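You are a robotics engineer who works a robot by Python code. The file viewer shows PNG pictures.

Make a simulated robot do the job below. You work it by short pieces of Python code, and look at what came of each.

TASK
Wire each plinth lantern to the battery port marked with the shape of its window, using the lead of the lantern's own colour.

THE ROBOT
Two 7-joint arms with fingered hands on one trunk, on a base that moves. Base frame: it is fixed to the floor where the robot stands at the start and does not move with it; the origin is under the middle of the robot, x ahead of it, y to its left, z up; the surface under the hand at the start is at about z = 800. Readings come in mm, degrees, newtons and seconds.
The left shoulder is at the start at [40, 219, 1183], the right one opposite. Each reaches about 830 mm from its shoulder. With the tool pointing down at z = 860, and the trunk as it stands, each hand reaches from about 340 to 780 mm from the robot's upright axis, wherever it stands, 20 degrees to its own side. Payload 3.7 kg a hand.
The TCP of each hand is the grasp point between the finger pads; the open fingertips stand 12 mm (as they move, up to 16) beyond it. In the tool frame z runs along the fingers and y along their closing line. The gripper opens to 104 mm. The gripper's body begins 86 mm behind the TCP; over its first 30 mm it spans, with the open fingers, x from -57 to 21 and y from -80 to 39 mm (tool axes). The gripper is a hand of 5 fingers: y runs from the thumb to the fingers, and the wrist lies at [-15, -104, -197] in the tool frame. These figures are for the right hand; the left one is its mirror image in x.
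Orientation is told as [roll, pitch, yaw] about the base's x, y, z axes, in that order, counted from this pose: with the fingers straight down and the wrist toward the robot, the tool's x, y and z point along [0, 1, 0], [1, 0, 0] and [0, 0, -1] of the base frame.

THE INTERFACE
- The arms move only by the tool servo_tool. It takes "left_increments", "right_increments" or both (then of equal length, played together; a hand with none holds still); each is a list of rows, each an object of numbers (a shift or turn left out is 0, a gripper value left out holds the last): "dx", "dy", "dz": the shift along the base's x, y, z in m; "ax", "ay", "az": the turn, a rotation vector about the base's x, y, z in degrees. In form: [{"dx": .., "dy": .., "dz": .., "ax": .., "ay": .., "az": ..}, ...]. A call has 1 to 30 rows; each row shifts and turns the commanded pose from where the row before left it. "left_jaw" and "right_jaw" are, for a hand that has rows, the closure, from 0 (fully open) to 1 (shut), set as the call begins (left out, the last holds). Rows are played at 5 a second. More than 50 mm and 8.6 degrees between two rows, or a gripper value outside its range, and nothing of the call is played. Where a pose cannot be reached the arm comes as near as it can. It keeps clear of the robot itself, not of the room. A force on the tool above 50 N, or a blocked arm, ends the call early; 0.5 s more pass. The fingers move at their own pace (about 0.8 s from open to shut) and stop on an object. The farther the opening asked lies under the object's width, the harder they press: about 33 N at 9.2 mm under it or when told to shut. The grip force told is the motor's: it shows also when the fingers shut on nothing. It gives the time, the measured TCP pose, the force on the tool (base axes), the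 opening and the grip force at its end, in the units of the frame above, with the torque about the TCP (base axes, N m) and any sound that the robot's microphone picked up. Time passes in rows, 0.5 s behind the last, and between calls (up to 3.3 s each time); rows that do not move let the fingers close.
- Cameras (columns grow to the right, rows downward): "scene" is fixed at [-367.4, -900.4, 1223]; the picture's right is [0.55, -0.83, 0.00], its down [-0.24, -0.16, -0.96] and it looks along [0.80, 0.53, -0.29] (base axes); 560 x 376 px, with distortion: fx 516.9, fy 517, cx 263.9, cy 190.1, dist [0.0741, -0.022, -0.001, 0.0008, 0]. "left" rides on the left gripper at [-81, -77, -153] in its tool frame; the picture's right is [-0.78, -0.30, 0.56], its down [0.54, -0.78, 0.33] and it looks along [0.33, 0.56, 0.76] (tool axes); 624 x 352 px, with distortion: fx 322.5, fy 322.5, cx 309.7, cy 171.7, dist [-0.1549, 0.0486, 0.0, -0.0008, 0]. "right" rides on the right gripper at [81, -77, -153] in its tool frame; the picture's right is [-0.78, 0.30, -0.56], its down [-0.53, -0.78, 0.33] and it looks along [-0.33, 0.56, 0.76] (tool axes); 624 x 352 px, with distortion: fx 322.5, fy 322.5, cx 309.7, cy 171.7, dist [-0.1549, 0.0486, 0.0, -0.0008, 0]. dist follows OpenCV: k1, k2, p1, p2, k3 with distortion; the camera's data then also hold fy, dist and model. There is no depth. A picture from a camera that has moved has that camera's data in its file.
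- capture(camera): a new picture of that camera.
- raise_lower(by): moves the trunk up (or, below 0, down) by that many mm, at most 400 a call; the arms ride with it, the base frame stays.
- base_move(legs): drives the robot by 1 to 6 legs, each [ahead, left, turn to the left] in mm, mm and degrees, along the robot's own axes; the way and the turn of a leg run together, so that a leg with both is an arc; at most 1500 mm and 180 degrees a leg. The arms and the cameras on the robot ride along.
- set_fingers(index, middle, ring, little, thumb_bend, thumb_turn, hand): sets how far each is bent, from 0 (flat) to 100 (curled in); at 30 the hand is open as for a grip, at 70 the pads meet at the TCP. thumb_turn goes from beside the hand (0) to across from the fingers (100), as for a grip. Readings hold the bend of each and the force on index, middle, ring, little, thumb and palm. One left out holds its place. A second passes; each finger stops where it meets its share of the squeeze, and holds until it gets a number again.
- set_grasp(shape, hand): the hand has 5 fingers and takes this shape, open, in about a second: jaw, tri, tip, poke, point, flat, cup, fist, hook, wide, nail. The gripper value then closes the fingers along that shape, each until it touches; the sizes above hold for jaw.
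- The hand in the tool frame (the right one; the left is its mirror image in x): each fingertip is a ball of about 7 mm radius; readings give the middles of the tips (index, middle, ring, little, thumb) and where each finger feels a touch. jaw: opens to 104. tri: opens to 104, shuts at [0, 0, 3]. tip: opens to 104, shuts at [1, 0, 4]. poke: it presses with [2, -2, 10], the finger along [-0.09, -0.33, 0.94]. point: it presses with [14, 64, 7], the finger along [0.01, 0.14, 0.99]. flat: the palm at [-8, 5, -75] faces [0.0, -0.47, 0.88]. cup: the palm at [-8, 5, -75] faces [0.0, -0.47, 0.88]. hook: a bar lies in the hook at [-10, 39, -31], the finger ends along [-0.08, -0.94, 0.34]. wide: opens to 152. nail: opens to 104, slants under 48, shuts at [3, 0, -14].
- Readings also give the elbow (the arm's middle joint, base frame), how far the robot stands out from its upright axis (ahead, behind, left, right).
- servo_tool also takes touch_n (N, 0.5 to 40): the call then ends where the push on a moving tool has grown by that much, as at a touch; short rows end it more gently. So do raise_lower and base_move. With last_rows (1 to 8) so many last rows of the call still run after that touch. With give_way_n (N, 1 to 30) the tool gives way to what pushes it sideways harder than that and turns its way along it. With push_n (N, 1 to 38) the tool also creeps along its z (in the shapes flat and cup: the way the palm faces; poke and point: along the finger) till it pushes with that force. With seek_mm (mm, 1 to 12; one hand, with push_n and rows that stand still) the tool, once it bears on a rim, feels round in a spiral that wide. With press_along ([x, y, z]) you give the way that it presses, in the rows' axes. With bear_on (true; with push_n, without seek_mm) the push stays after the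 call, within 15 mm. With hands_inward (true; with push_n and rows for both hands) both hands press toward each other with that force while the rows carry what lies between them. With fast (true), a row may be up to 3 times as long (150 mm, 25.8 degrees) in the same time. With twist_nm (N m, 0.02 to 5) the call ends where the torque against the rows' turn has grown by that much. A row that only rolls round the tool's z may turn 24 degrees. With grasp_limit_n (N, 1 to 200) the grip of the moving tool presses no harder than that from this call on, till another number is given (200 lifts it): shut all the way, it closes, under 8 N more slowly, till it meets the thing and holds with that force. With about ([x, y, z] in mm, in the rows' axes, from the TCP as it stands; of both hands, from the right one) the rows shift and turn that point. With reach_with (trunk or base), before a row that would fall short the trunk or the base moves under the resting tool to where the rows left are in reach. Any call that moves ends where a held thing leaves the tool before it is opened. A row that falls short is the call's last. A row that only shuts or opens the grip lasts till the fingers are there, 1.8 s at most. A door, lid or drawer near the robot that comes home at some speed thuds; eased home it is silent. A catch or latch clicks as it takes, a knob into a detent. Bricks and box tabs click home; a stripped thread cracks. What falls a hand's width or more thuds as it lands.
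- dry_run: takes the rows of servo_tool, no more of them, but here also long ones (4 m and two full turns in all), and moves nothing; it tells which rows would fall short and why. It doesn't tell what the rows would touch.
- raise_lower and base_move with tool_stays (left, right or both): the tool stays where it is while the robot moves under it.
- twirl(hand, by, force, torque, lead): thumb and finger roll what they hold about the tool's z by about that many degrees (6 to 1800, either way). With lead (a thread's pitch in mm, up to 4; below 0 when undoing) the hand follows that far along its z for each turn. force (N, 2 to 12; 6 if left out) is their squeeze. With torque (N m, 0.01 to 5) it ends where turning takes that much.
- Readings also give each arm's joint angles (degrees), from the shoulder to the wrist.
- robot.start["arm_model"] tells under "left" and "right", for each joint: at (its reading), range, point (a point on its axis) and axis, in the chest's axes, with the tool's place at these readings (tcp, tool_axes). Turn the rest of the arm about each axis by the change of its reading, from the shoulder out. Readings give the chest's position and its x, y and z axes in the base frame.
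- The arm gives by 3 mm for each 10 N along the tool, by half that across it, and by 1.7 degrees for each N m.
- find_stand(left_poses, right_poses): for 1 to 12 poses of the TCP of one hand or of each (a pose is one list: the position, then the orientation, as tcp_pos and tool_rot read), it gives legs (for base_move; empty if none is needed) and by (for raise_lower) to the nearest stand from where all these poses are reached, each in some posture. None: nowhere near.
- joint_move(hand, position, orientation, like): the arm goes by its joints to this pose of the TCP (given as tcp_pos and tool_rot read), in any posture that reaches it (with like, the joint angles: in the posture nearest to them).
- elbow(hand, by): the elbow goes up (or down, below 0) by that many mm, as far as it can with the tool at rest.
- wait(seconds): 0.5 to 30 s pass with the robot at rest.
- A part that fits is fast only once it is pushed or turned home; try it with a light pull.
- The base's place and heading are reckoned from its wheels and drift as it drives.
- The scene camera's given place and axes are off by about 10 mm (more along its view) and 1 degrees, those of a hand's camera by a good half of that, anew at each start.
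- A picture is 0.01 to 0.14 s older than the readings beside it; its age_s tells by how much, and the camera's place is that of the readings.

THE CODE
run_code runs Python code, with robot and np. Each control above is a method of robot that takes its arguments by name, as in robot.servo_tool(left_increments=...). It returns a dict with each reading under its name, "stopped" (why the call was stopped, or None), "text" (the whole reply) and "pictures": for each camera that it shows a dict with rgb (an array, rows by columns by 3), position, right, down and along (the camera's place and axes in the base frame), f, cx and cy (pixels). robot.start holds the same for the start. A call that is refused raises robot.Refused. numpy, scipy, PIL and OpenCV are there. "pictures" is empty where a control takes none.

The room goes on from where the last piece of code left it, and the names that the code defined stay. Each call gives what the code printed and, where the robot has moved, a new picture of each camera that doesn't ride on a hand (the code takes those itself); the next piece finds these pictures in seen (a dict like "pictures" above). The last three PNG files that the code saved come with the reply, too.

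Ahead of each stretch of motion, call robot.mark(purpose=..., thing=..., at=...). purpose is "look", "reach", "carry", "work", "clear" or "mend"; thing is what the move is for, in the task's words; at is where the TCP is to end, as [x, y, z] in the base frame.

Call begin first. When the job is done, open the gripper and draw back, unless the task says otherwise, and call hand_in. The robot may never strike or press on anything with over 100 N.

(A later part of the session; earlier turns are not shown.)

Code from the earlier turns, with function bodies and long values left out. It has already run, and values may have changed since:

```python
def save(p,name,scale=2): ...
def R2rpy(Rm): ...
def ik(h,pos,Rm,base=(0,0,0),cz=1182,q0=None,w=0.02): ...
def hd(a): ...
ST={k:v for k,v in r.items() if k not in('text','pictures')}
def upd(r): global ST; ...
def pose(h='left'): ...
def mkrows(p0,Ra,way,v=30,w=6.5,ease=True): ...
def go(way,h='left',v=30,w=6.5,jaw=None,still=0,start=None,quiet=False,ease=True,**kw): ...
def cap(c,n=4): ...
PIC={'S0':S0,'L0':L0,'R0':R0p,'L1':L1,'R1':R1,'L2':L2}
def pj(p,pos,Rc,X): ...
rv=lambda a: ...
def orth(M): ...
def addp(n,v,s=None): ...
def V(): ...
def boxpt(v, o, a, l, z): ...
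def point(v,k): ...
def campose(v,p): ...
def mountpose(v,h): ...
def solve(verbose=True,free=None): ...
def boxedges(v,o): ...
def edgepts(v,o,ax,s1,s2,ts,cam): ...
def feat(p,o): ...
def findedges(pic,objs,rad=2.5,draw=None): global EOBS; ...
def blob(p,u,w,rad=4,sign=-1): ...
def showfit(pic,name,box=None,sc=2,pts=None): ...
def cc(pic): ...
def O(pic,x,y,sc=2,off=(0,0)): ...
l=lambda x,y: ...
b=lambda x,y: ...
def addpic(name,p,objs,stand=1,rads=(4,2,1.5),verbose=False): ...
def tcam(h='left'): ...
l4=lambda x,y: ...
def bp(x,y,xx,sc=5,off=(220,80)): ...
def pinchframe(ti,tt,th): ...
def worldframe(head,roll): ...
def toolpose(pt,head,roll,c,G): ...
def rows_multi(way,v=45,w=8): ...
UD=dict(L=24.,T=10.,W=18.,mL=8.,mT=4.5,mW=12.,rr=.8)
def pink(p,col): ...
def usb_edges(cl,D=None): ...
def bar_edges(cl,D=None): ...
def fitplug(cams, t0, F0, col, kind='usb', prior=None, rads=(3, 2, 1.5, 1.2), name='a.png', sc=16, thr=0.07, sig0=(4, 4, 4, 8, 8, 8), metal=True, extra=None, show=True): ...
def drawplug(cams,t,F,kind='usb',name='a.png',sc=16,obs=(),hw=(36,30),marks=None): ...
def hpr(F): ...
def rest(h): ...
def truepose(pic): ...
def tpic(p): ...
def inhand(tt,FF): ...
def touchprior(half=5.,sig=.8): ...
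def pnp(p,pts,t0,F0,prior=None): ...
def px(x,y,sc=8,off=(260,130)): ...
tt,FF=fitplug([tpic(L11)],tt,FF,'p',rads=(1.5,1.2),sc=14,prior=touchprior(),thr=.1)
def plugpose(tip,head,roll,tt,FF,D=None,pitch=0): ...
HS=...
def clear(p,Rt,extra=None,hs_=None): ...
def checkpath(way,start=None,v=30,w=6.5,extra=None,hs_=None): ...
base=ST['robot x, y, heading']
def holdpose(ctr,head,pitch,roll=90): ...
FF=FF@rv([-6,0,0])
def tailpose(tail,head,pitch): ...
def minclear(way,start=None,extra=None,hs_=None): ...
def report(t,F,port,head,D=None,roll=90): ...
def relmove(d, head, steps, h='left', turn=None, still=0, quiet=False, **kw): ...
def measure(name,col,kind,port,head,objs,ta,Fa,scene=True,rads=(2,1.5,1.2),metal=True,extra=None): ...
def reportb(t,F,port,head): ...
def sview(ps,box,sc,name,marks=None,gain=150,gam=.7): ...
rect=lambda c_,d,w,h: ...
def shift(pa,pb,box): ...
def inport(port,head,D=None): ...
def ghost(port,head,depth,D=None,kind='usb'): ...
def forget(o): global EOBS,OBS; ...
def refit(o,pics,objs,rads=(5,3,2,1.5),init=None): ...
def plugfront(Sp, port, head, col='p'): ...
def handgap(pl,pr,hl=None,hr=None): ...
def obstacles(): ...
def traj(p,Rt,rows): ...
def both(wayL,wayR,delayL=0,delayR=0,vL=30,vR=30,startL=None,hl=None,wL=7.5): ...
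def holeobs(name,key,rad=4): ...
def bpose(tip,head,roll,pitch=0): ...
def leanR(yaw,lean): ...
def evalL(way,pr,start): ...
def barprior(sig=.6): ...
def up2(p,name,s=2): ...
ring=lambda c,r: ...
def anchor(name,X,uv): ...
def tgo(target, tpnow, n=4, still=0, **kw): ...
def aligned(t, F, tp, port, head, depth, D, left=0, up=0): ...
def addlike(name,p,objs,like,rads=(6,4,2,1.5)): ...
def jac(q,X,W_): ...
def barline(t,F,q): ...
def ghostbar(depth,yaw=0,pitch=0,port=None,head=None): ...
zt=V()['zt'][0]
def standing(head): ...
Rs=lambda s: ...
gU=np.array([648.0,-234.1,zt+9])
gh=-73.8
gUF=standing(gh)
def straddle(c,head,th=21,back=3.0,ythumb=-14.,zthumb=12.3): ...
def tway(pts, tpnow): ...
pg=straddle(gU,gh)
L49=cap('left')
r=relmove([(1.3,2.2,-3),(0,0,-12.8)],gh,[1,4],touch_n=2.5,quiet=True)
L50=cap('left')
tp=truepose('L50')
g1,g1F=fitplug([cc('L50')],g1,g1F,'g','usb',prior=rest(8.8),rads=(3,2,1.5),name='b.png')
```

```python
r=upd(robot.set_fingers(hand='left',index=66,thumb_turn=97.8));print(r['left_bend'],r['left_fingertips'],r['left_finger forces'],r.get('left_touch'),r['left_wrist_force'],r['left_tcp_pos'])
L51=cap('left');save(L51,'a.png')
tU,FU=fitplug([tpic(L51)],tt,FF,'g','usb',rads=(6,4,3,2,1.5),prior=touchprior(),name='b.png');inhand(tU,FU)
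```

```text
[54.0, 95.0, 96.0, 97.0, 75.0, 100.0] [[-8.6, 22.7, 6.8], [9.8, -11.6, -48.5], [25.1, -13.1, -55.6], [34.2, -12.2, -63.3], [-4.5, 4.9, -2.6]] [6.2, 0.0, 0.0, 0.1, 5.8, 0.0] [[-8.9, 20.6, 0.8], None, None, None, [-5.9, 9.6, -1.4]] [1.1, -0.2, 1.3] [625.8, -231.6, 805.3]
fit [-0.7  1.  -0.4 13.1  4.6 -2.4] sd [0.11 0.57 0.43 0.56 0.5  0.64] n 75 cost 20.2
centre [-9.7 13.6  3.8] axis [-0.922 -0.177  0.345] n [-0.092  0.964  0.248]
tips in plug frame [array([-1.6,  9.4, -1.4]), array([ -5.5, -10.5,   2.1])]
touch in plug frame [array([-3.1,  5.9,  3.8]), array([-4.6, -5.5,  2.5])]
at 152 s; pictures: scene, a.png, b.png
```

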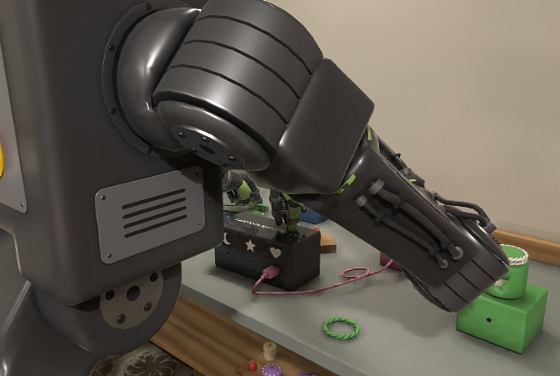

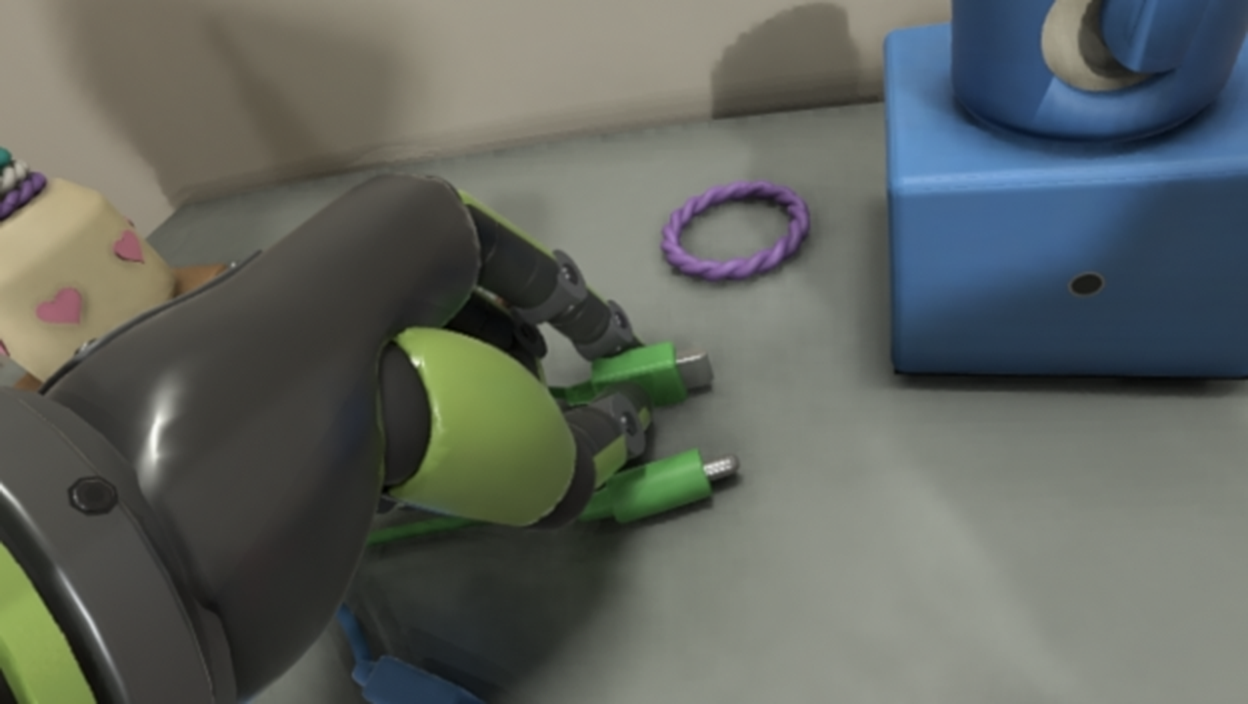

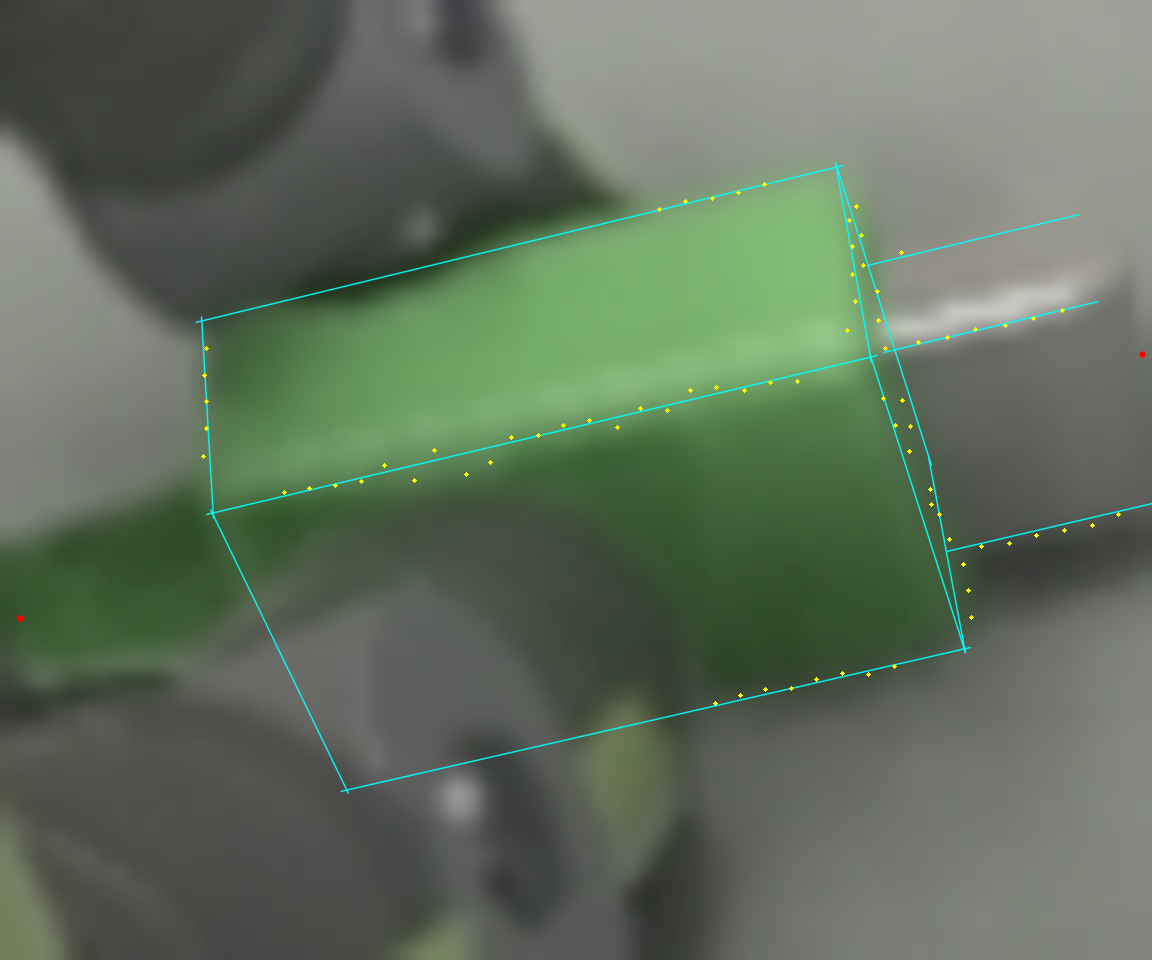

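```python
r=upd(robot.set_fingers(hand='left',index=72,thumb_turn=97.1));print(r['left_bend'],r['left_fingertips'],r['left_finger forces'],r.get('left_touch'),r['left_wrist_force'],r['left_tcp_pos'])
L52=cap('left');save(L52,'a.png')
tU,FU=fitplug([tpic(L52)],tU,FU,'g','usb',rads=(6,4,3,2,1.5),prior=touchprior(),name='b.png');inhand(tU,FU)
```

```text
[55.0, 95.0, 96.0, 97.0, 75.0, 99.0] [[-7.6, 22.6, 7.3], [9.8, -11.6, -48.5], [25.1, -13.1, -55.6], [34.2, -12.2, -63.3], [-7.0, 5.4, -0.9]] [6.4, 0.0, 0.0, 0.1, 6.6, 0.1] [[-6.2, 19.2, 5.7], None, None, None, [-6.6, 8.2, 1.0]] [-0.4, 0.6, 2.1] [625.6, -231.2, 805.5]
fit [ 1.1 -0.3  0.5  2.3 -2.8  4.1] sd [0.09 0.52 0.62 0.57 0.5  0.62] n 72 cost 9.3
centre [-10.9  13.2   3.6] axis [-0.944 -0.097  0.316] n [-0.038  0.981  0.188]
tips in plug frame [array([-2.9,  9.8, -2.9]), array([-4.4, -8.7,  1.7])]
touch in plug frame [array([-4.4,  6.1, -2.5]), array([-4.4, -5.6,  0.2])]
at 153 s; pictures: scene, a.png, b.png
```

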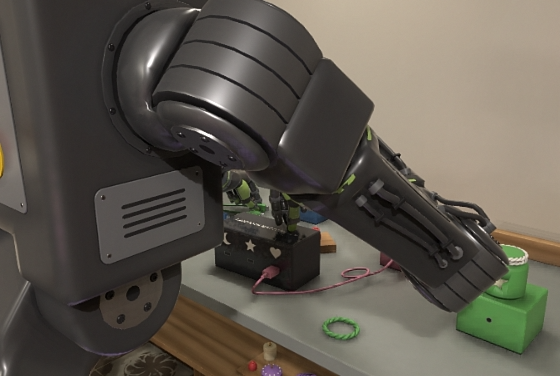

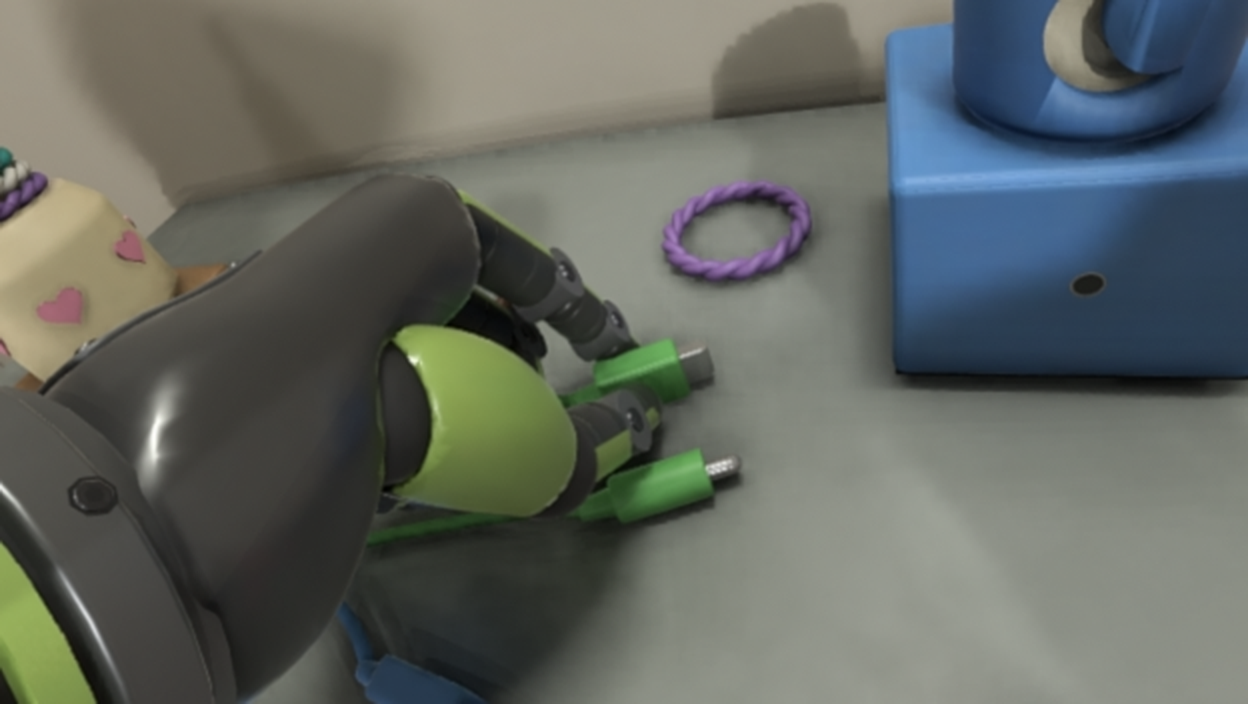

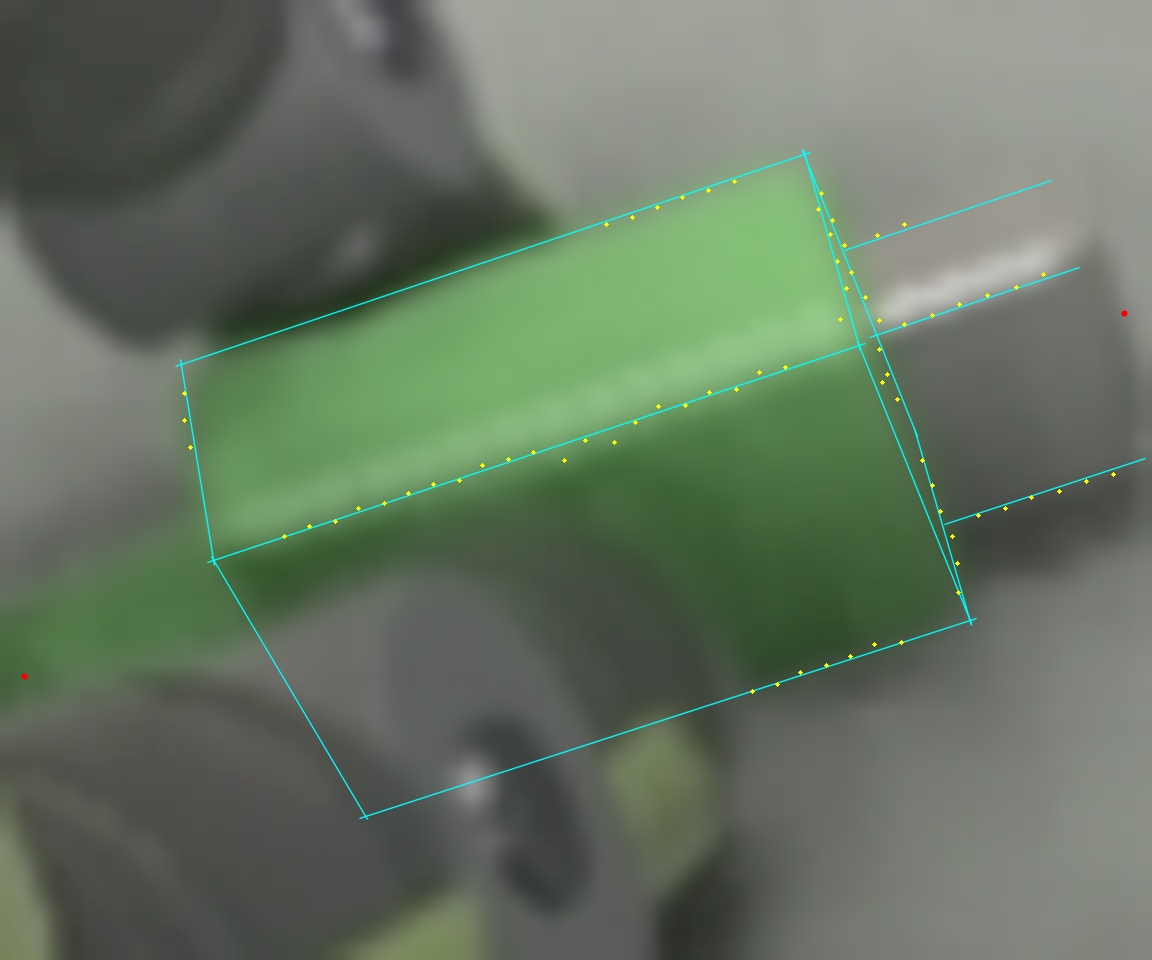

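```python
sp=point(V(),'starP');hB=V()['b'][2];print(sp,hB)
def upose(tip,head,roll,pitch=0): return plugpose(np.array(tip,float),head,roll,tU,FU,UD,pitch)
tp=truepose('L50');p0,Ra=pose()
way1=[(p0+[-2,2,40],Ra),upose([600,-248,915],-78,3),upose([500,-255,930],-84,12),upose([410,-265,915],-88,25)]
minclear(way1,hs_=HS)
fin=upose(sp-hd(hB)*12,hB,90);print(fin[0],R2rpy(fin[1]),[(round(a,1),b,c) for a,b,c in clear(*upose(sp+hd(hB)*9,hB,90),hs_=HS)[:3]],handgap(upose(sp+hd(hB)*9,hB,90),pose('right'),HS))
robot.mark(purpose='carry',thing='green lead, flat plug to the star port',at=[float(x) for x in fin[0].round()])
r=go(way1,v=26,quiet=True);print(r['stopped'],r['left_tcp_pos'],r['left_bend'],r['left_fingertips'],r['left_finger forces'],r.get('left_touch'),r['left_wrist_force'])
L53=cap('left');R53=cap('right');save(L53,'a.png');save(R53,'c.png')
tU,FU=fitplug([tpic(L53)],tU,FU,'g','usb',rads=(6,4,3,2,1.5),prior=touchprior(),name='b.png');inhand(tU,FU)
```

```text
[ 329.7 -421.2  831.6] -5.024081801017249
clearance {'table': (np.float64(8.3), 0, 0.0)} wrist 339 505
[ 285.9 -419.7  845.6] [ 11.6  79.  115.6] [(np.float64(7.4), 'table', 2), (np.float64(9.4), 'b', 0), (np.float64(148.0), 'knob', 0)] (72, 5, 0)
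None [394.9, -232.1, 918.6] [56.0, 95.0, 96.0, 97.0, 75.0, 99.0] [[-7.6, 22.6, 7.3], [9.8, -11.6, -48.5], [25.1, -13.1, -55.6], [34.2, -12.2, -63.3], [-7.8, 3.3, -1.1]] [5.8, 0.1, 0.1, 0.0, 5.8, 0.0] [[-6.9, 19.0, 5.4], None, None, None, [-7.2, 9.3, 0.8]] [-0.2, -0.2, -1.3]
fit [ 0.7  0.7 -0.6 -1.1 -3.9  3.5] sd [0.1  0.5  0.62 0.55 0.63 0.67] n 74 cost 11.9
centre [-11.4  13.7   4.5] axis [-0.964 -0.025  0.263] n [0.025 0.982 0.188]
tips in plug frame [array([-3.1,  9.3, -2. ]), array([ -4.7, -11.2,   2.4])]
touch in plug frame [array([-4.2,  5.5, -1. ]), array([-4.9, -4.9,  1.6])]
at 156 s; pictures: scene, a.png, c.png, b.png
```

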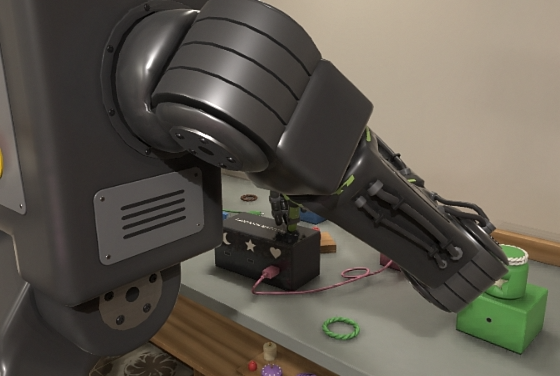

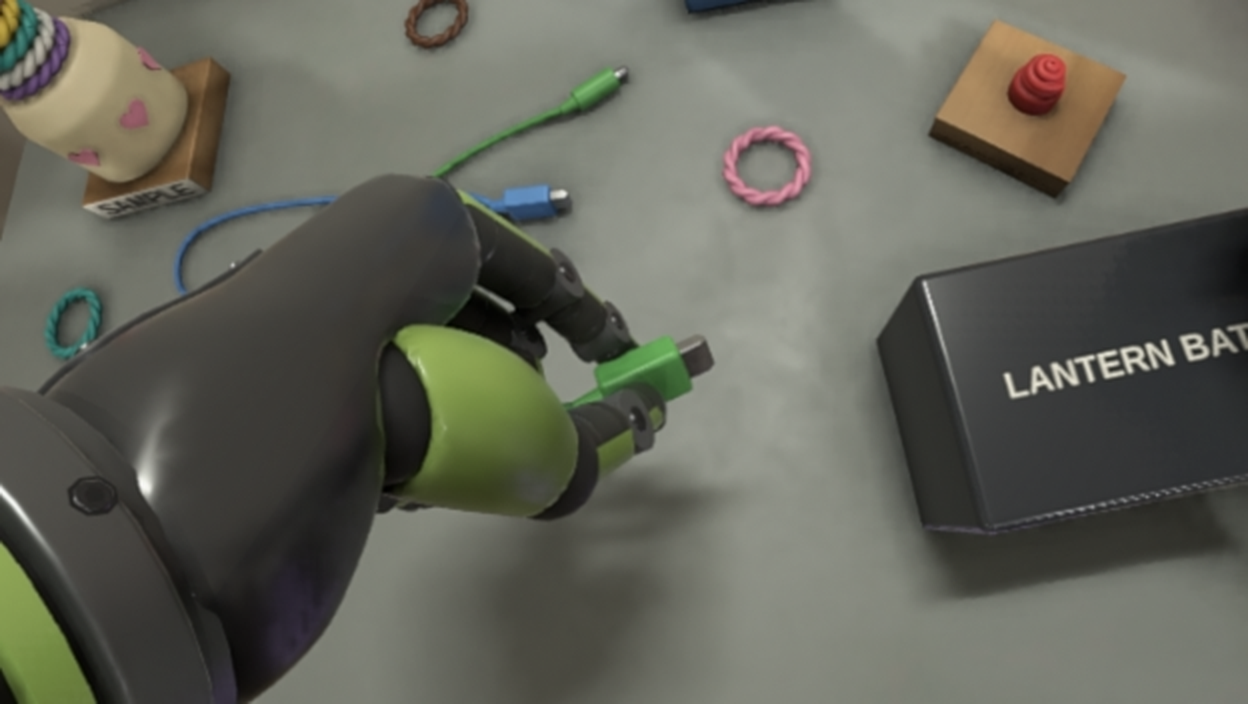

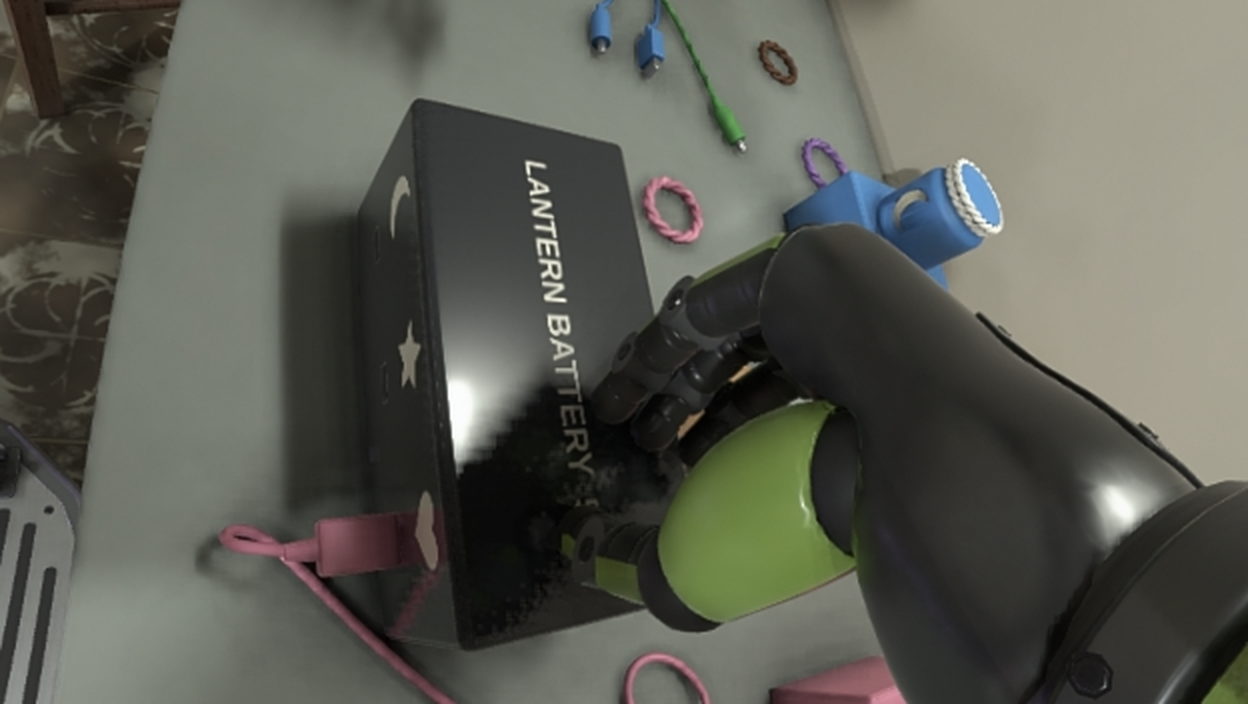

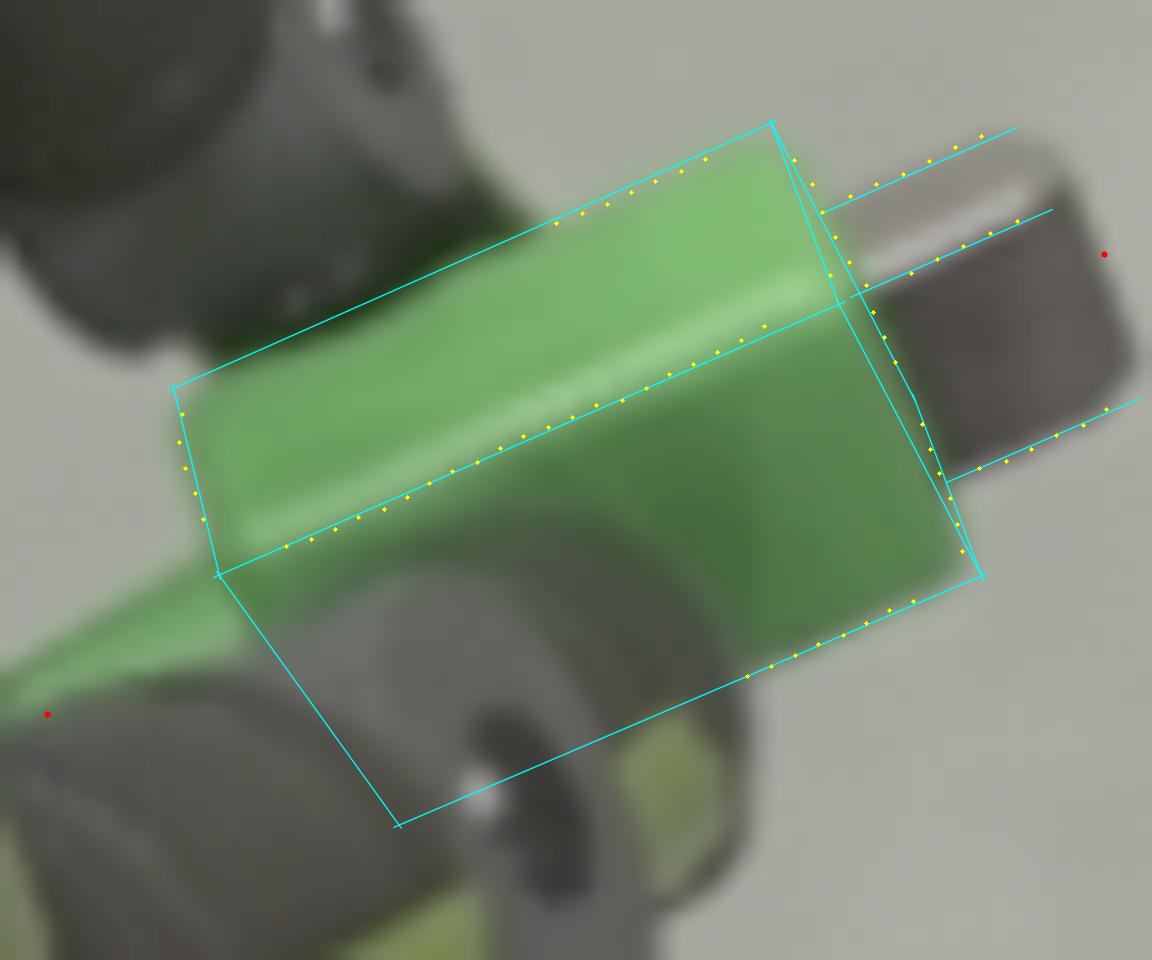

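```python
pre=sp-hd(hB)*18+[0,0,4]
way2=[upose([335,-288,880],-86,45),upose([303,-338,856],-55,68),upose([299,-392,845],-24,84),upose(pre,hB,88)]
plugS=np.array([list(tU+FU[:,0]*k)+[8] for k in(-5,8,17)])
minclear(way2,hs_=HS,extra=plugS);T_=traj(*pose(),mkrows(*pose(),way2,20,6.5)[0]);print([handgap(a_,pose('right'),HS)[0] for a_ in T_])
rows=mkrows(*pose(),way2,22,7)[0];print(len(rows),robot.dry_run(left_increments=rows)['text'][:600])
print(R2rpy(way2[-1][1]),PIC['L23']['st']['left_tool_rot'],PIC['L23']['st']['left_joint angles'],PIC['L23']['st']['left_elbow'])
for w in way2+[upose(sp+hd(hB)*9,hB,90)]:
    q,e,pts=ik('left',*w,base,1185,q0=ST['left_joint angles']);print(q.round(),round(e,1))
```

```text
clearance {'b': (np.float64(14.5), 27, 0.98), 'table': (np.float64(13.5), 2, 0.98)} wrist 290 340
[162, 155, 147, 138, 130, 128, 125, 122, 120, 118, 117, 120, 123, 125, 122, 117, 112, 105, 97, 94]
18 every row is in reach
left fingertips at the last pose, as now bent (base frame): [[287.0, -421.0, 826.0], [260.0, -378.0, 871.0], [244.0, -374.0, 874.0], [233.0, -369.0, 874.0], [286.0, -418.0, 847.0]]
[-8.9 77.1 91.5] [-3.7, 64.1, 96.3] [11.9, 27.0, -33.1, 126.9, 42.0, -91.9, 159.4] [104.6, -129.4, 903.6]
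[ 75.  75. -90. 120.  82. -68.  68.] 0.0
[ 69.  72. -92. 119.  93. -63.  99.] 0.0
[ 59.  72. -94. 126.  87. -39. 133.] 0.0
[ 26.  65. -64. 131.  55. -41. 169.] 0.1
[ 40.  65. -78. 125.  61. -33. 166.] 0.0
at 156 s; pictures: scene
```

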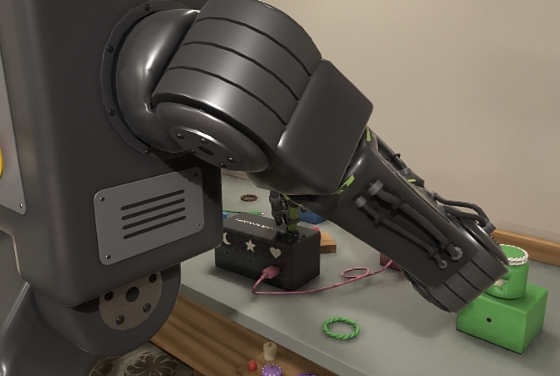

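```python
r=go(way2,v=22,w=7,quiet=True);print(r['stopped'],r['left_tcp_pos'],r['left_tool_rot'],r['left_joint angles'],r['left_elbow'],r['left_fingertips'],r['left_finger forces'],r['left_wrist_force'],pose()[0]-way2[-1][0])
L54=cap('left');R54=cap('right');save(L54,'a.png');save(R54,'c.png')
tU,FU=fitplug([tpic(L54)],tU,FU,'g','usb',rads=(6,4,3,2,1.5),prior=touchprior(),name='b.png');inhand(tU,FU)
```

```text
None [279.3, -420.6, 849.0] [-8.5, 77.0, 91.8] [31.4, 65.4, -69.9, 131.1, 53.4, -39.5, 172.1] [136.6, 12.2, 1063.6] [[-7.2, 22.5, 6.8], [9.8, -11.6, -48.5], [25.1, -13.1, -55.6], [34.2, -12.2, -63.3], [-7.8, 3.3, -1.1]] [5.8, 0.1, 0.1, 0.1, 5.7, 0.0] [-0.1, 0.6, 0.2] [ 0.9 -2.1 -0.6]
fit [ 0.1  0.7 -1.8 -4.9 -0.1  1.9] sd [0.11 0.51 0.57 0.7  0.64 0.69] n 79 cost 42.6
centre [-11.   14.1   6.3] axis [-0.963  0.007  0.269] n [0.079 0.962 0.26 ]
tips in plug frame [array([-3.5,  8.5,  0.9]), array([ -5.2, -12.1,   3.1])]
touch in plug frame [array([-4.6,  5. ,  0.7]), array([-5.1, -6. ,  1.9])]
at 161 s; pictures: scene, a.png, c.png, b.png
```

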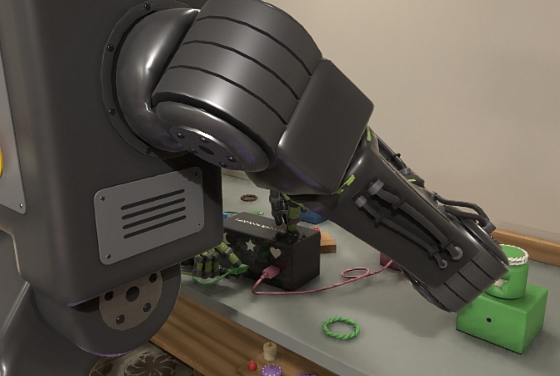

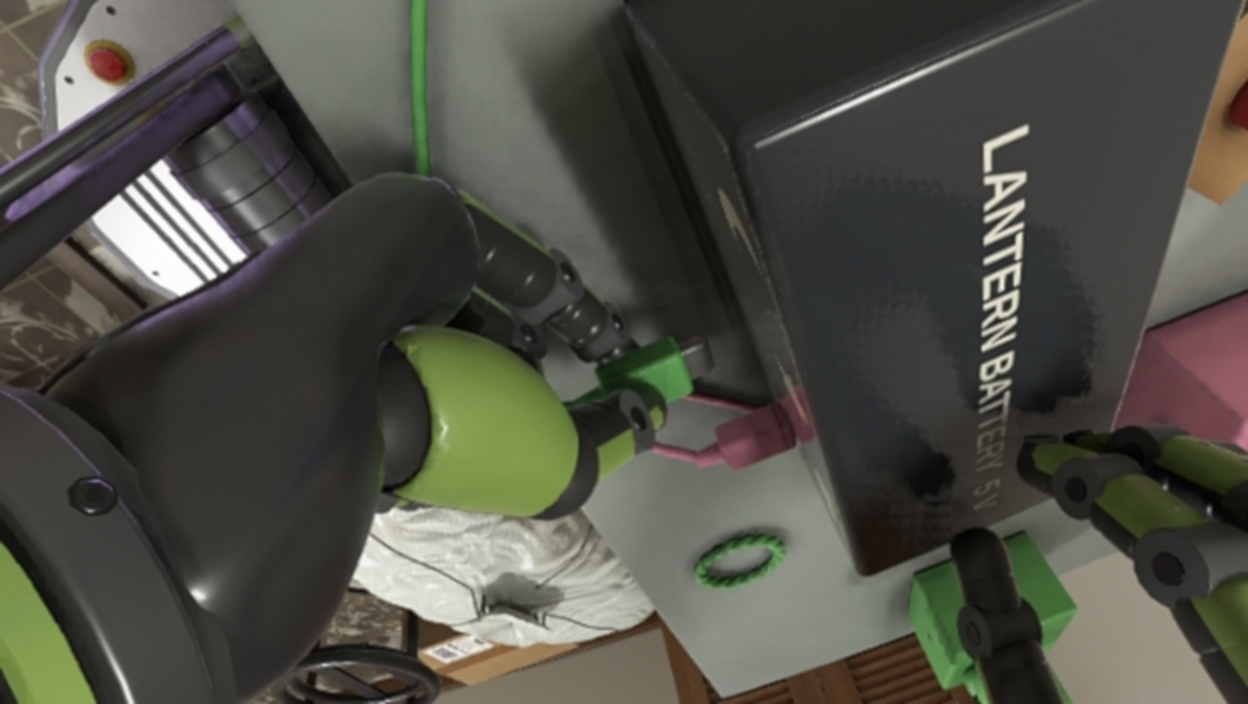

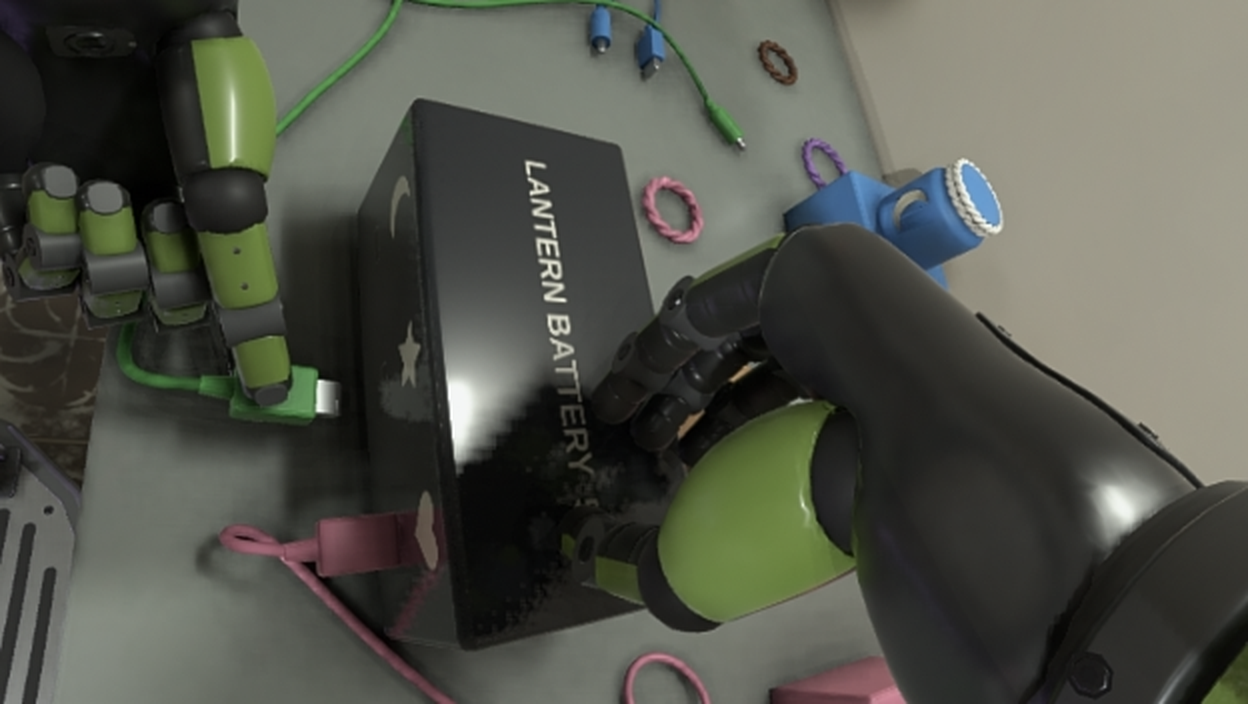

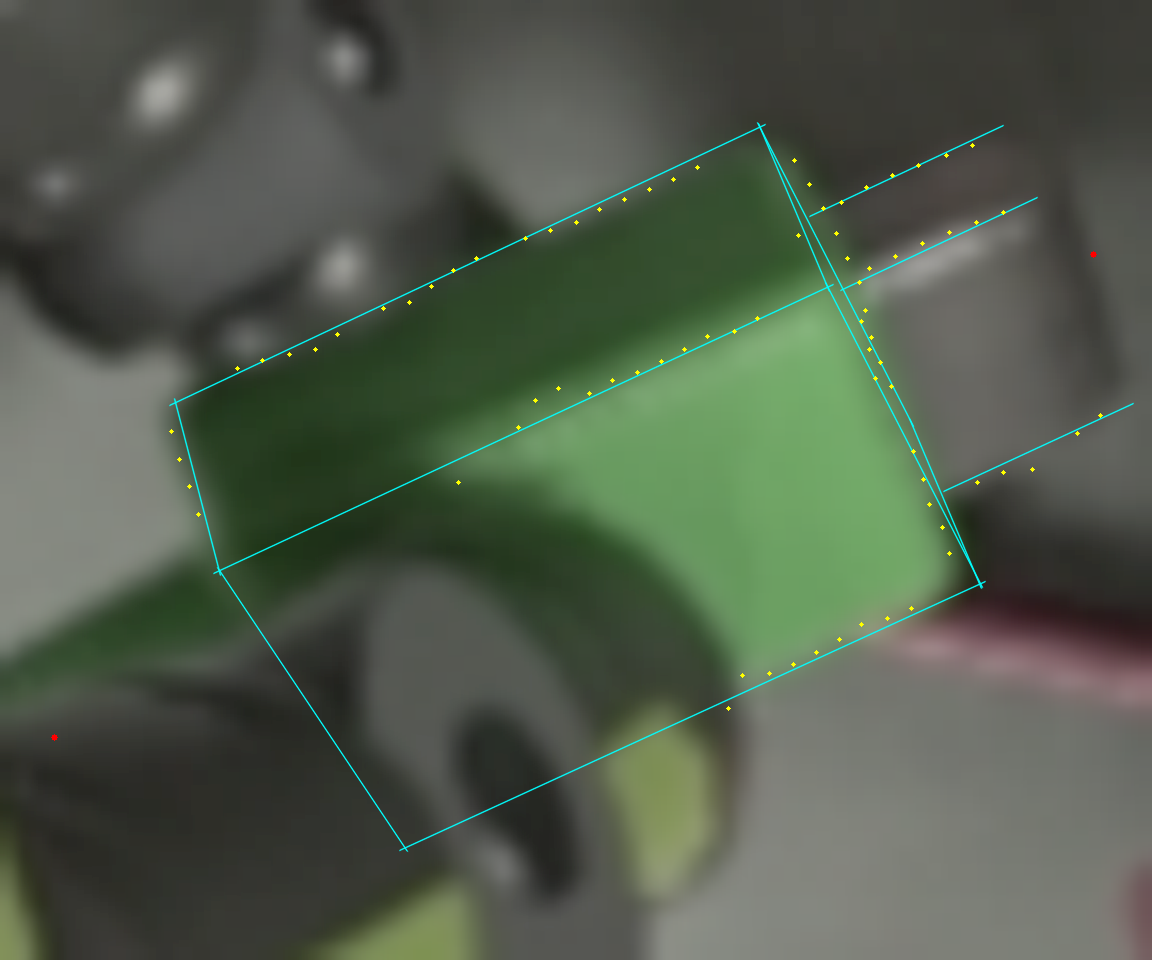

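```python
robot.mark(purpose='work',thing='battery (hold it down)',at=[370,-469,896])
r=upd(robot.servo_tool(right_increments=[dict(dx=0.)]*7,push_n=20,bear_on=True,press_along=[0,0,-1]));print(r['stopped'],r['right_tcp_pos'],r['right_wrist_force'],r['right_finger forces'],r.get('right_still pressing with'))
robot.mark(purpose='work',thing='green lead, flat plug into the star port',at=[306,-422,845])
r=upd(robot.set_fingers(hand='left',thumb_bend=80));print(r['left_bend'],r['left_fingertips'],r['left_finger forces'],r.get('left_touch'),r.get('right_still pressing with'),r['right_wrist_force'])
L55=cap('left');R55=cap('right');S55=cap('scene',6)
addlike('L55',L55,'bg','L39',rads=(8,6,4,2,1.5));addlike('R55',R55,'bu','R28',rads=(8,6,4,2,1.5))
tU,FU=fitplug([tpic(L55)],tU,FU,'g','usb',rads=(6,4,3,2,1.5),prior=touchprior(),name='b.png');inhand(tU,FU)
tp=truepose('L55');t,F=tp[0]+tp[1]@tU,tp[1]@FU;report(t,F,sp,hB)
t2,F2=fitplug([cc('L55'),cc('R55'),cc(S55)],t,F,'g','usb',rads=(4,3,2,1.5,1.2));report(t2,F2,sp,hB)
showfit('R55','c.png')
```

```text
None [368.2, -470.5, 896.7] [-2.1, -4.8, 20.4] [3.2, 0.1, 0.0, 0.0, 17.3, 0.0] 20
[56.0, 95.0, 96.0, 97.0, 74.0, 98.0] [[-7.0, 23.0, 6.8], [9.8, -11.6, -48.5], [25.1, -13.1, -55.6], [34.2, -12.2, -63.3], [-11.4, 3.7, -2.7]] [5.8, 0.0, 0.1, 0.0, 5.8, 0.1] [[-8.0, 20.4, 1.0], None, None, None, [-8.0, 8.2, -1.1]] 20 [-1.8, -3.0, 20.7]
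L55 [-0.2   0.83 -0.49 -0.01 -0.01  0.1 ] 68
R55 [-0.24 -0.34  0.4  -0.06  0.07 -0.13] 63
fit [  0.5   0.    1.8 -10.6  -3.2   0. ] sd [0.09 0.5  0.45 0.75 0.53 0.72] n 80 cost 53.4
centre [-11.9  14.6   4.8] axis [-0.976  0.027  0.218] n [0.12  0.896 0.427]
tips in plug frame [array([-4.2,  9. ,  1.1]), array([ -2.5, -12.9,   1.7])]
touch in plug frame [array([-4.5,  4. ,  5.2]), array([-5.3, -7.8,  1.6])]
tip rel port (in,left,up) [-15.38   0.39  -0.03] turn about (in,left,up) [-13.4   2.    3.5]
fit [-0.5  0.7 -0.3  0.9  7.6 12. ] sd [0.05 0.07 0.05 0.53 0.3  0.45] n 158 cost 58.3
tip rel port (in,left,up) [-16.49  -3.88  -4.26] turn about (in,left,up) [-13.   13.1  -5.5]
at 165 s; pictures: scene, b.png, a.png, c.png
```

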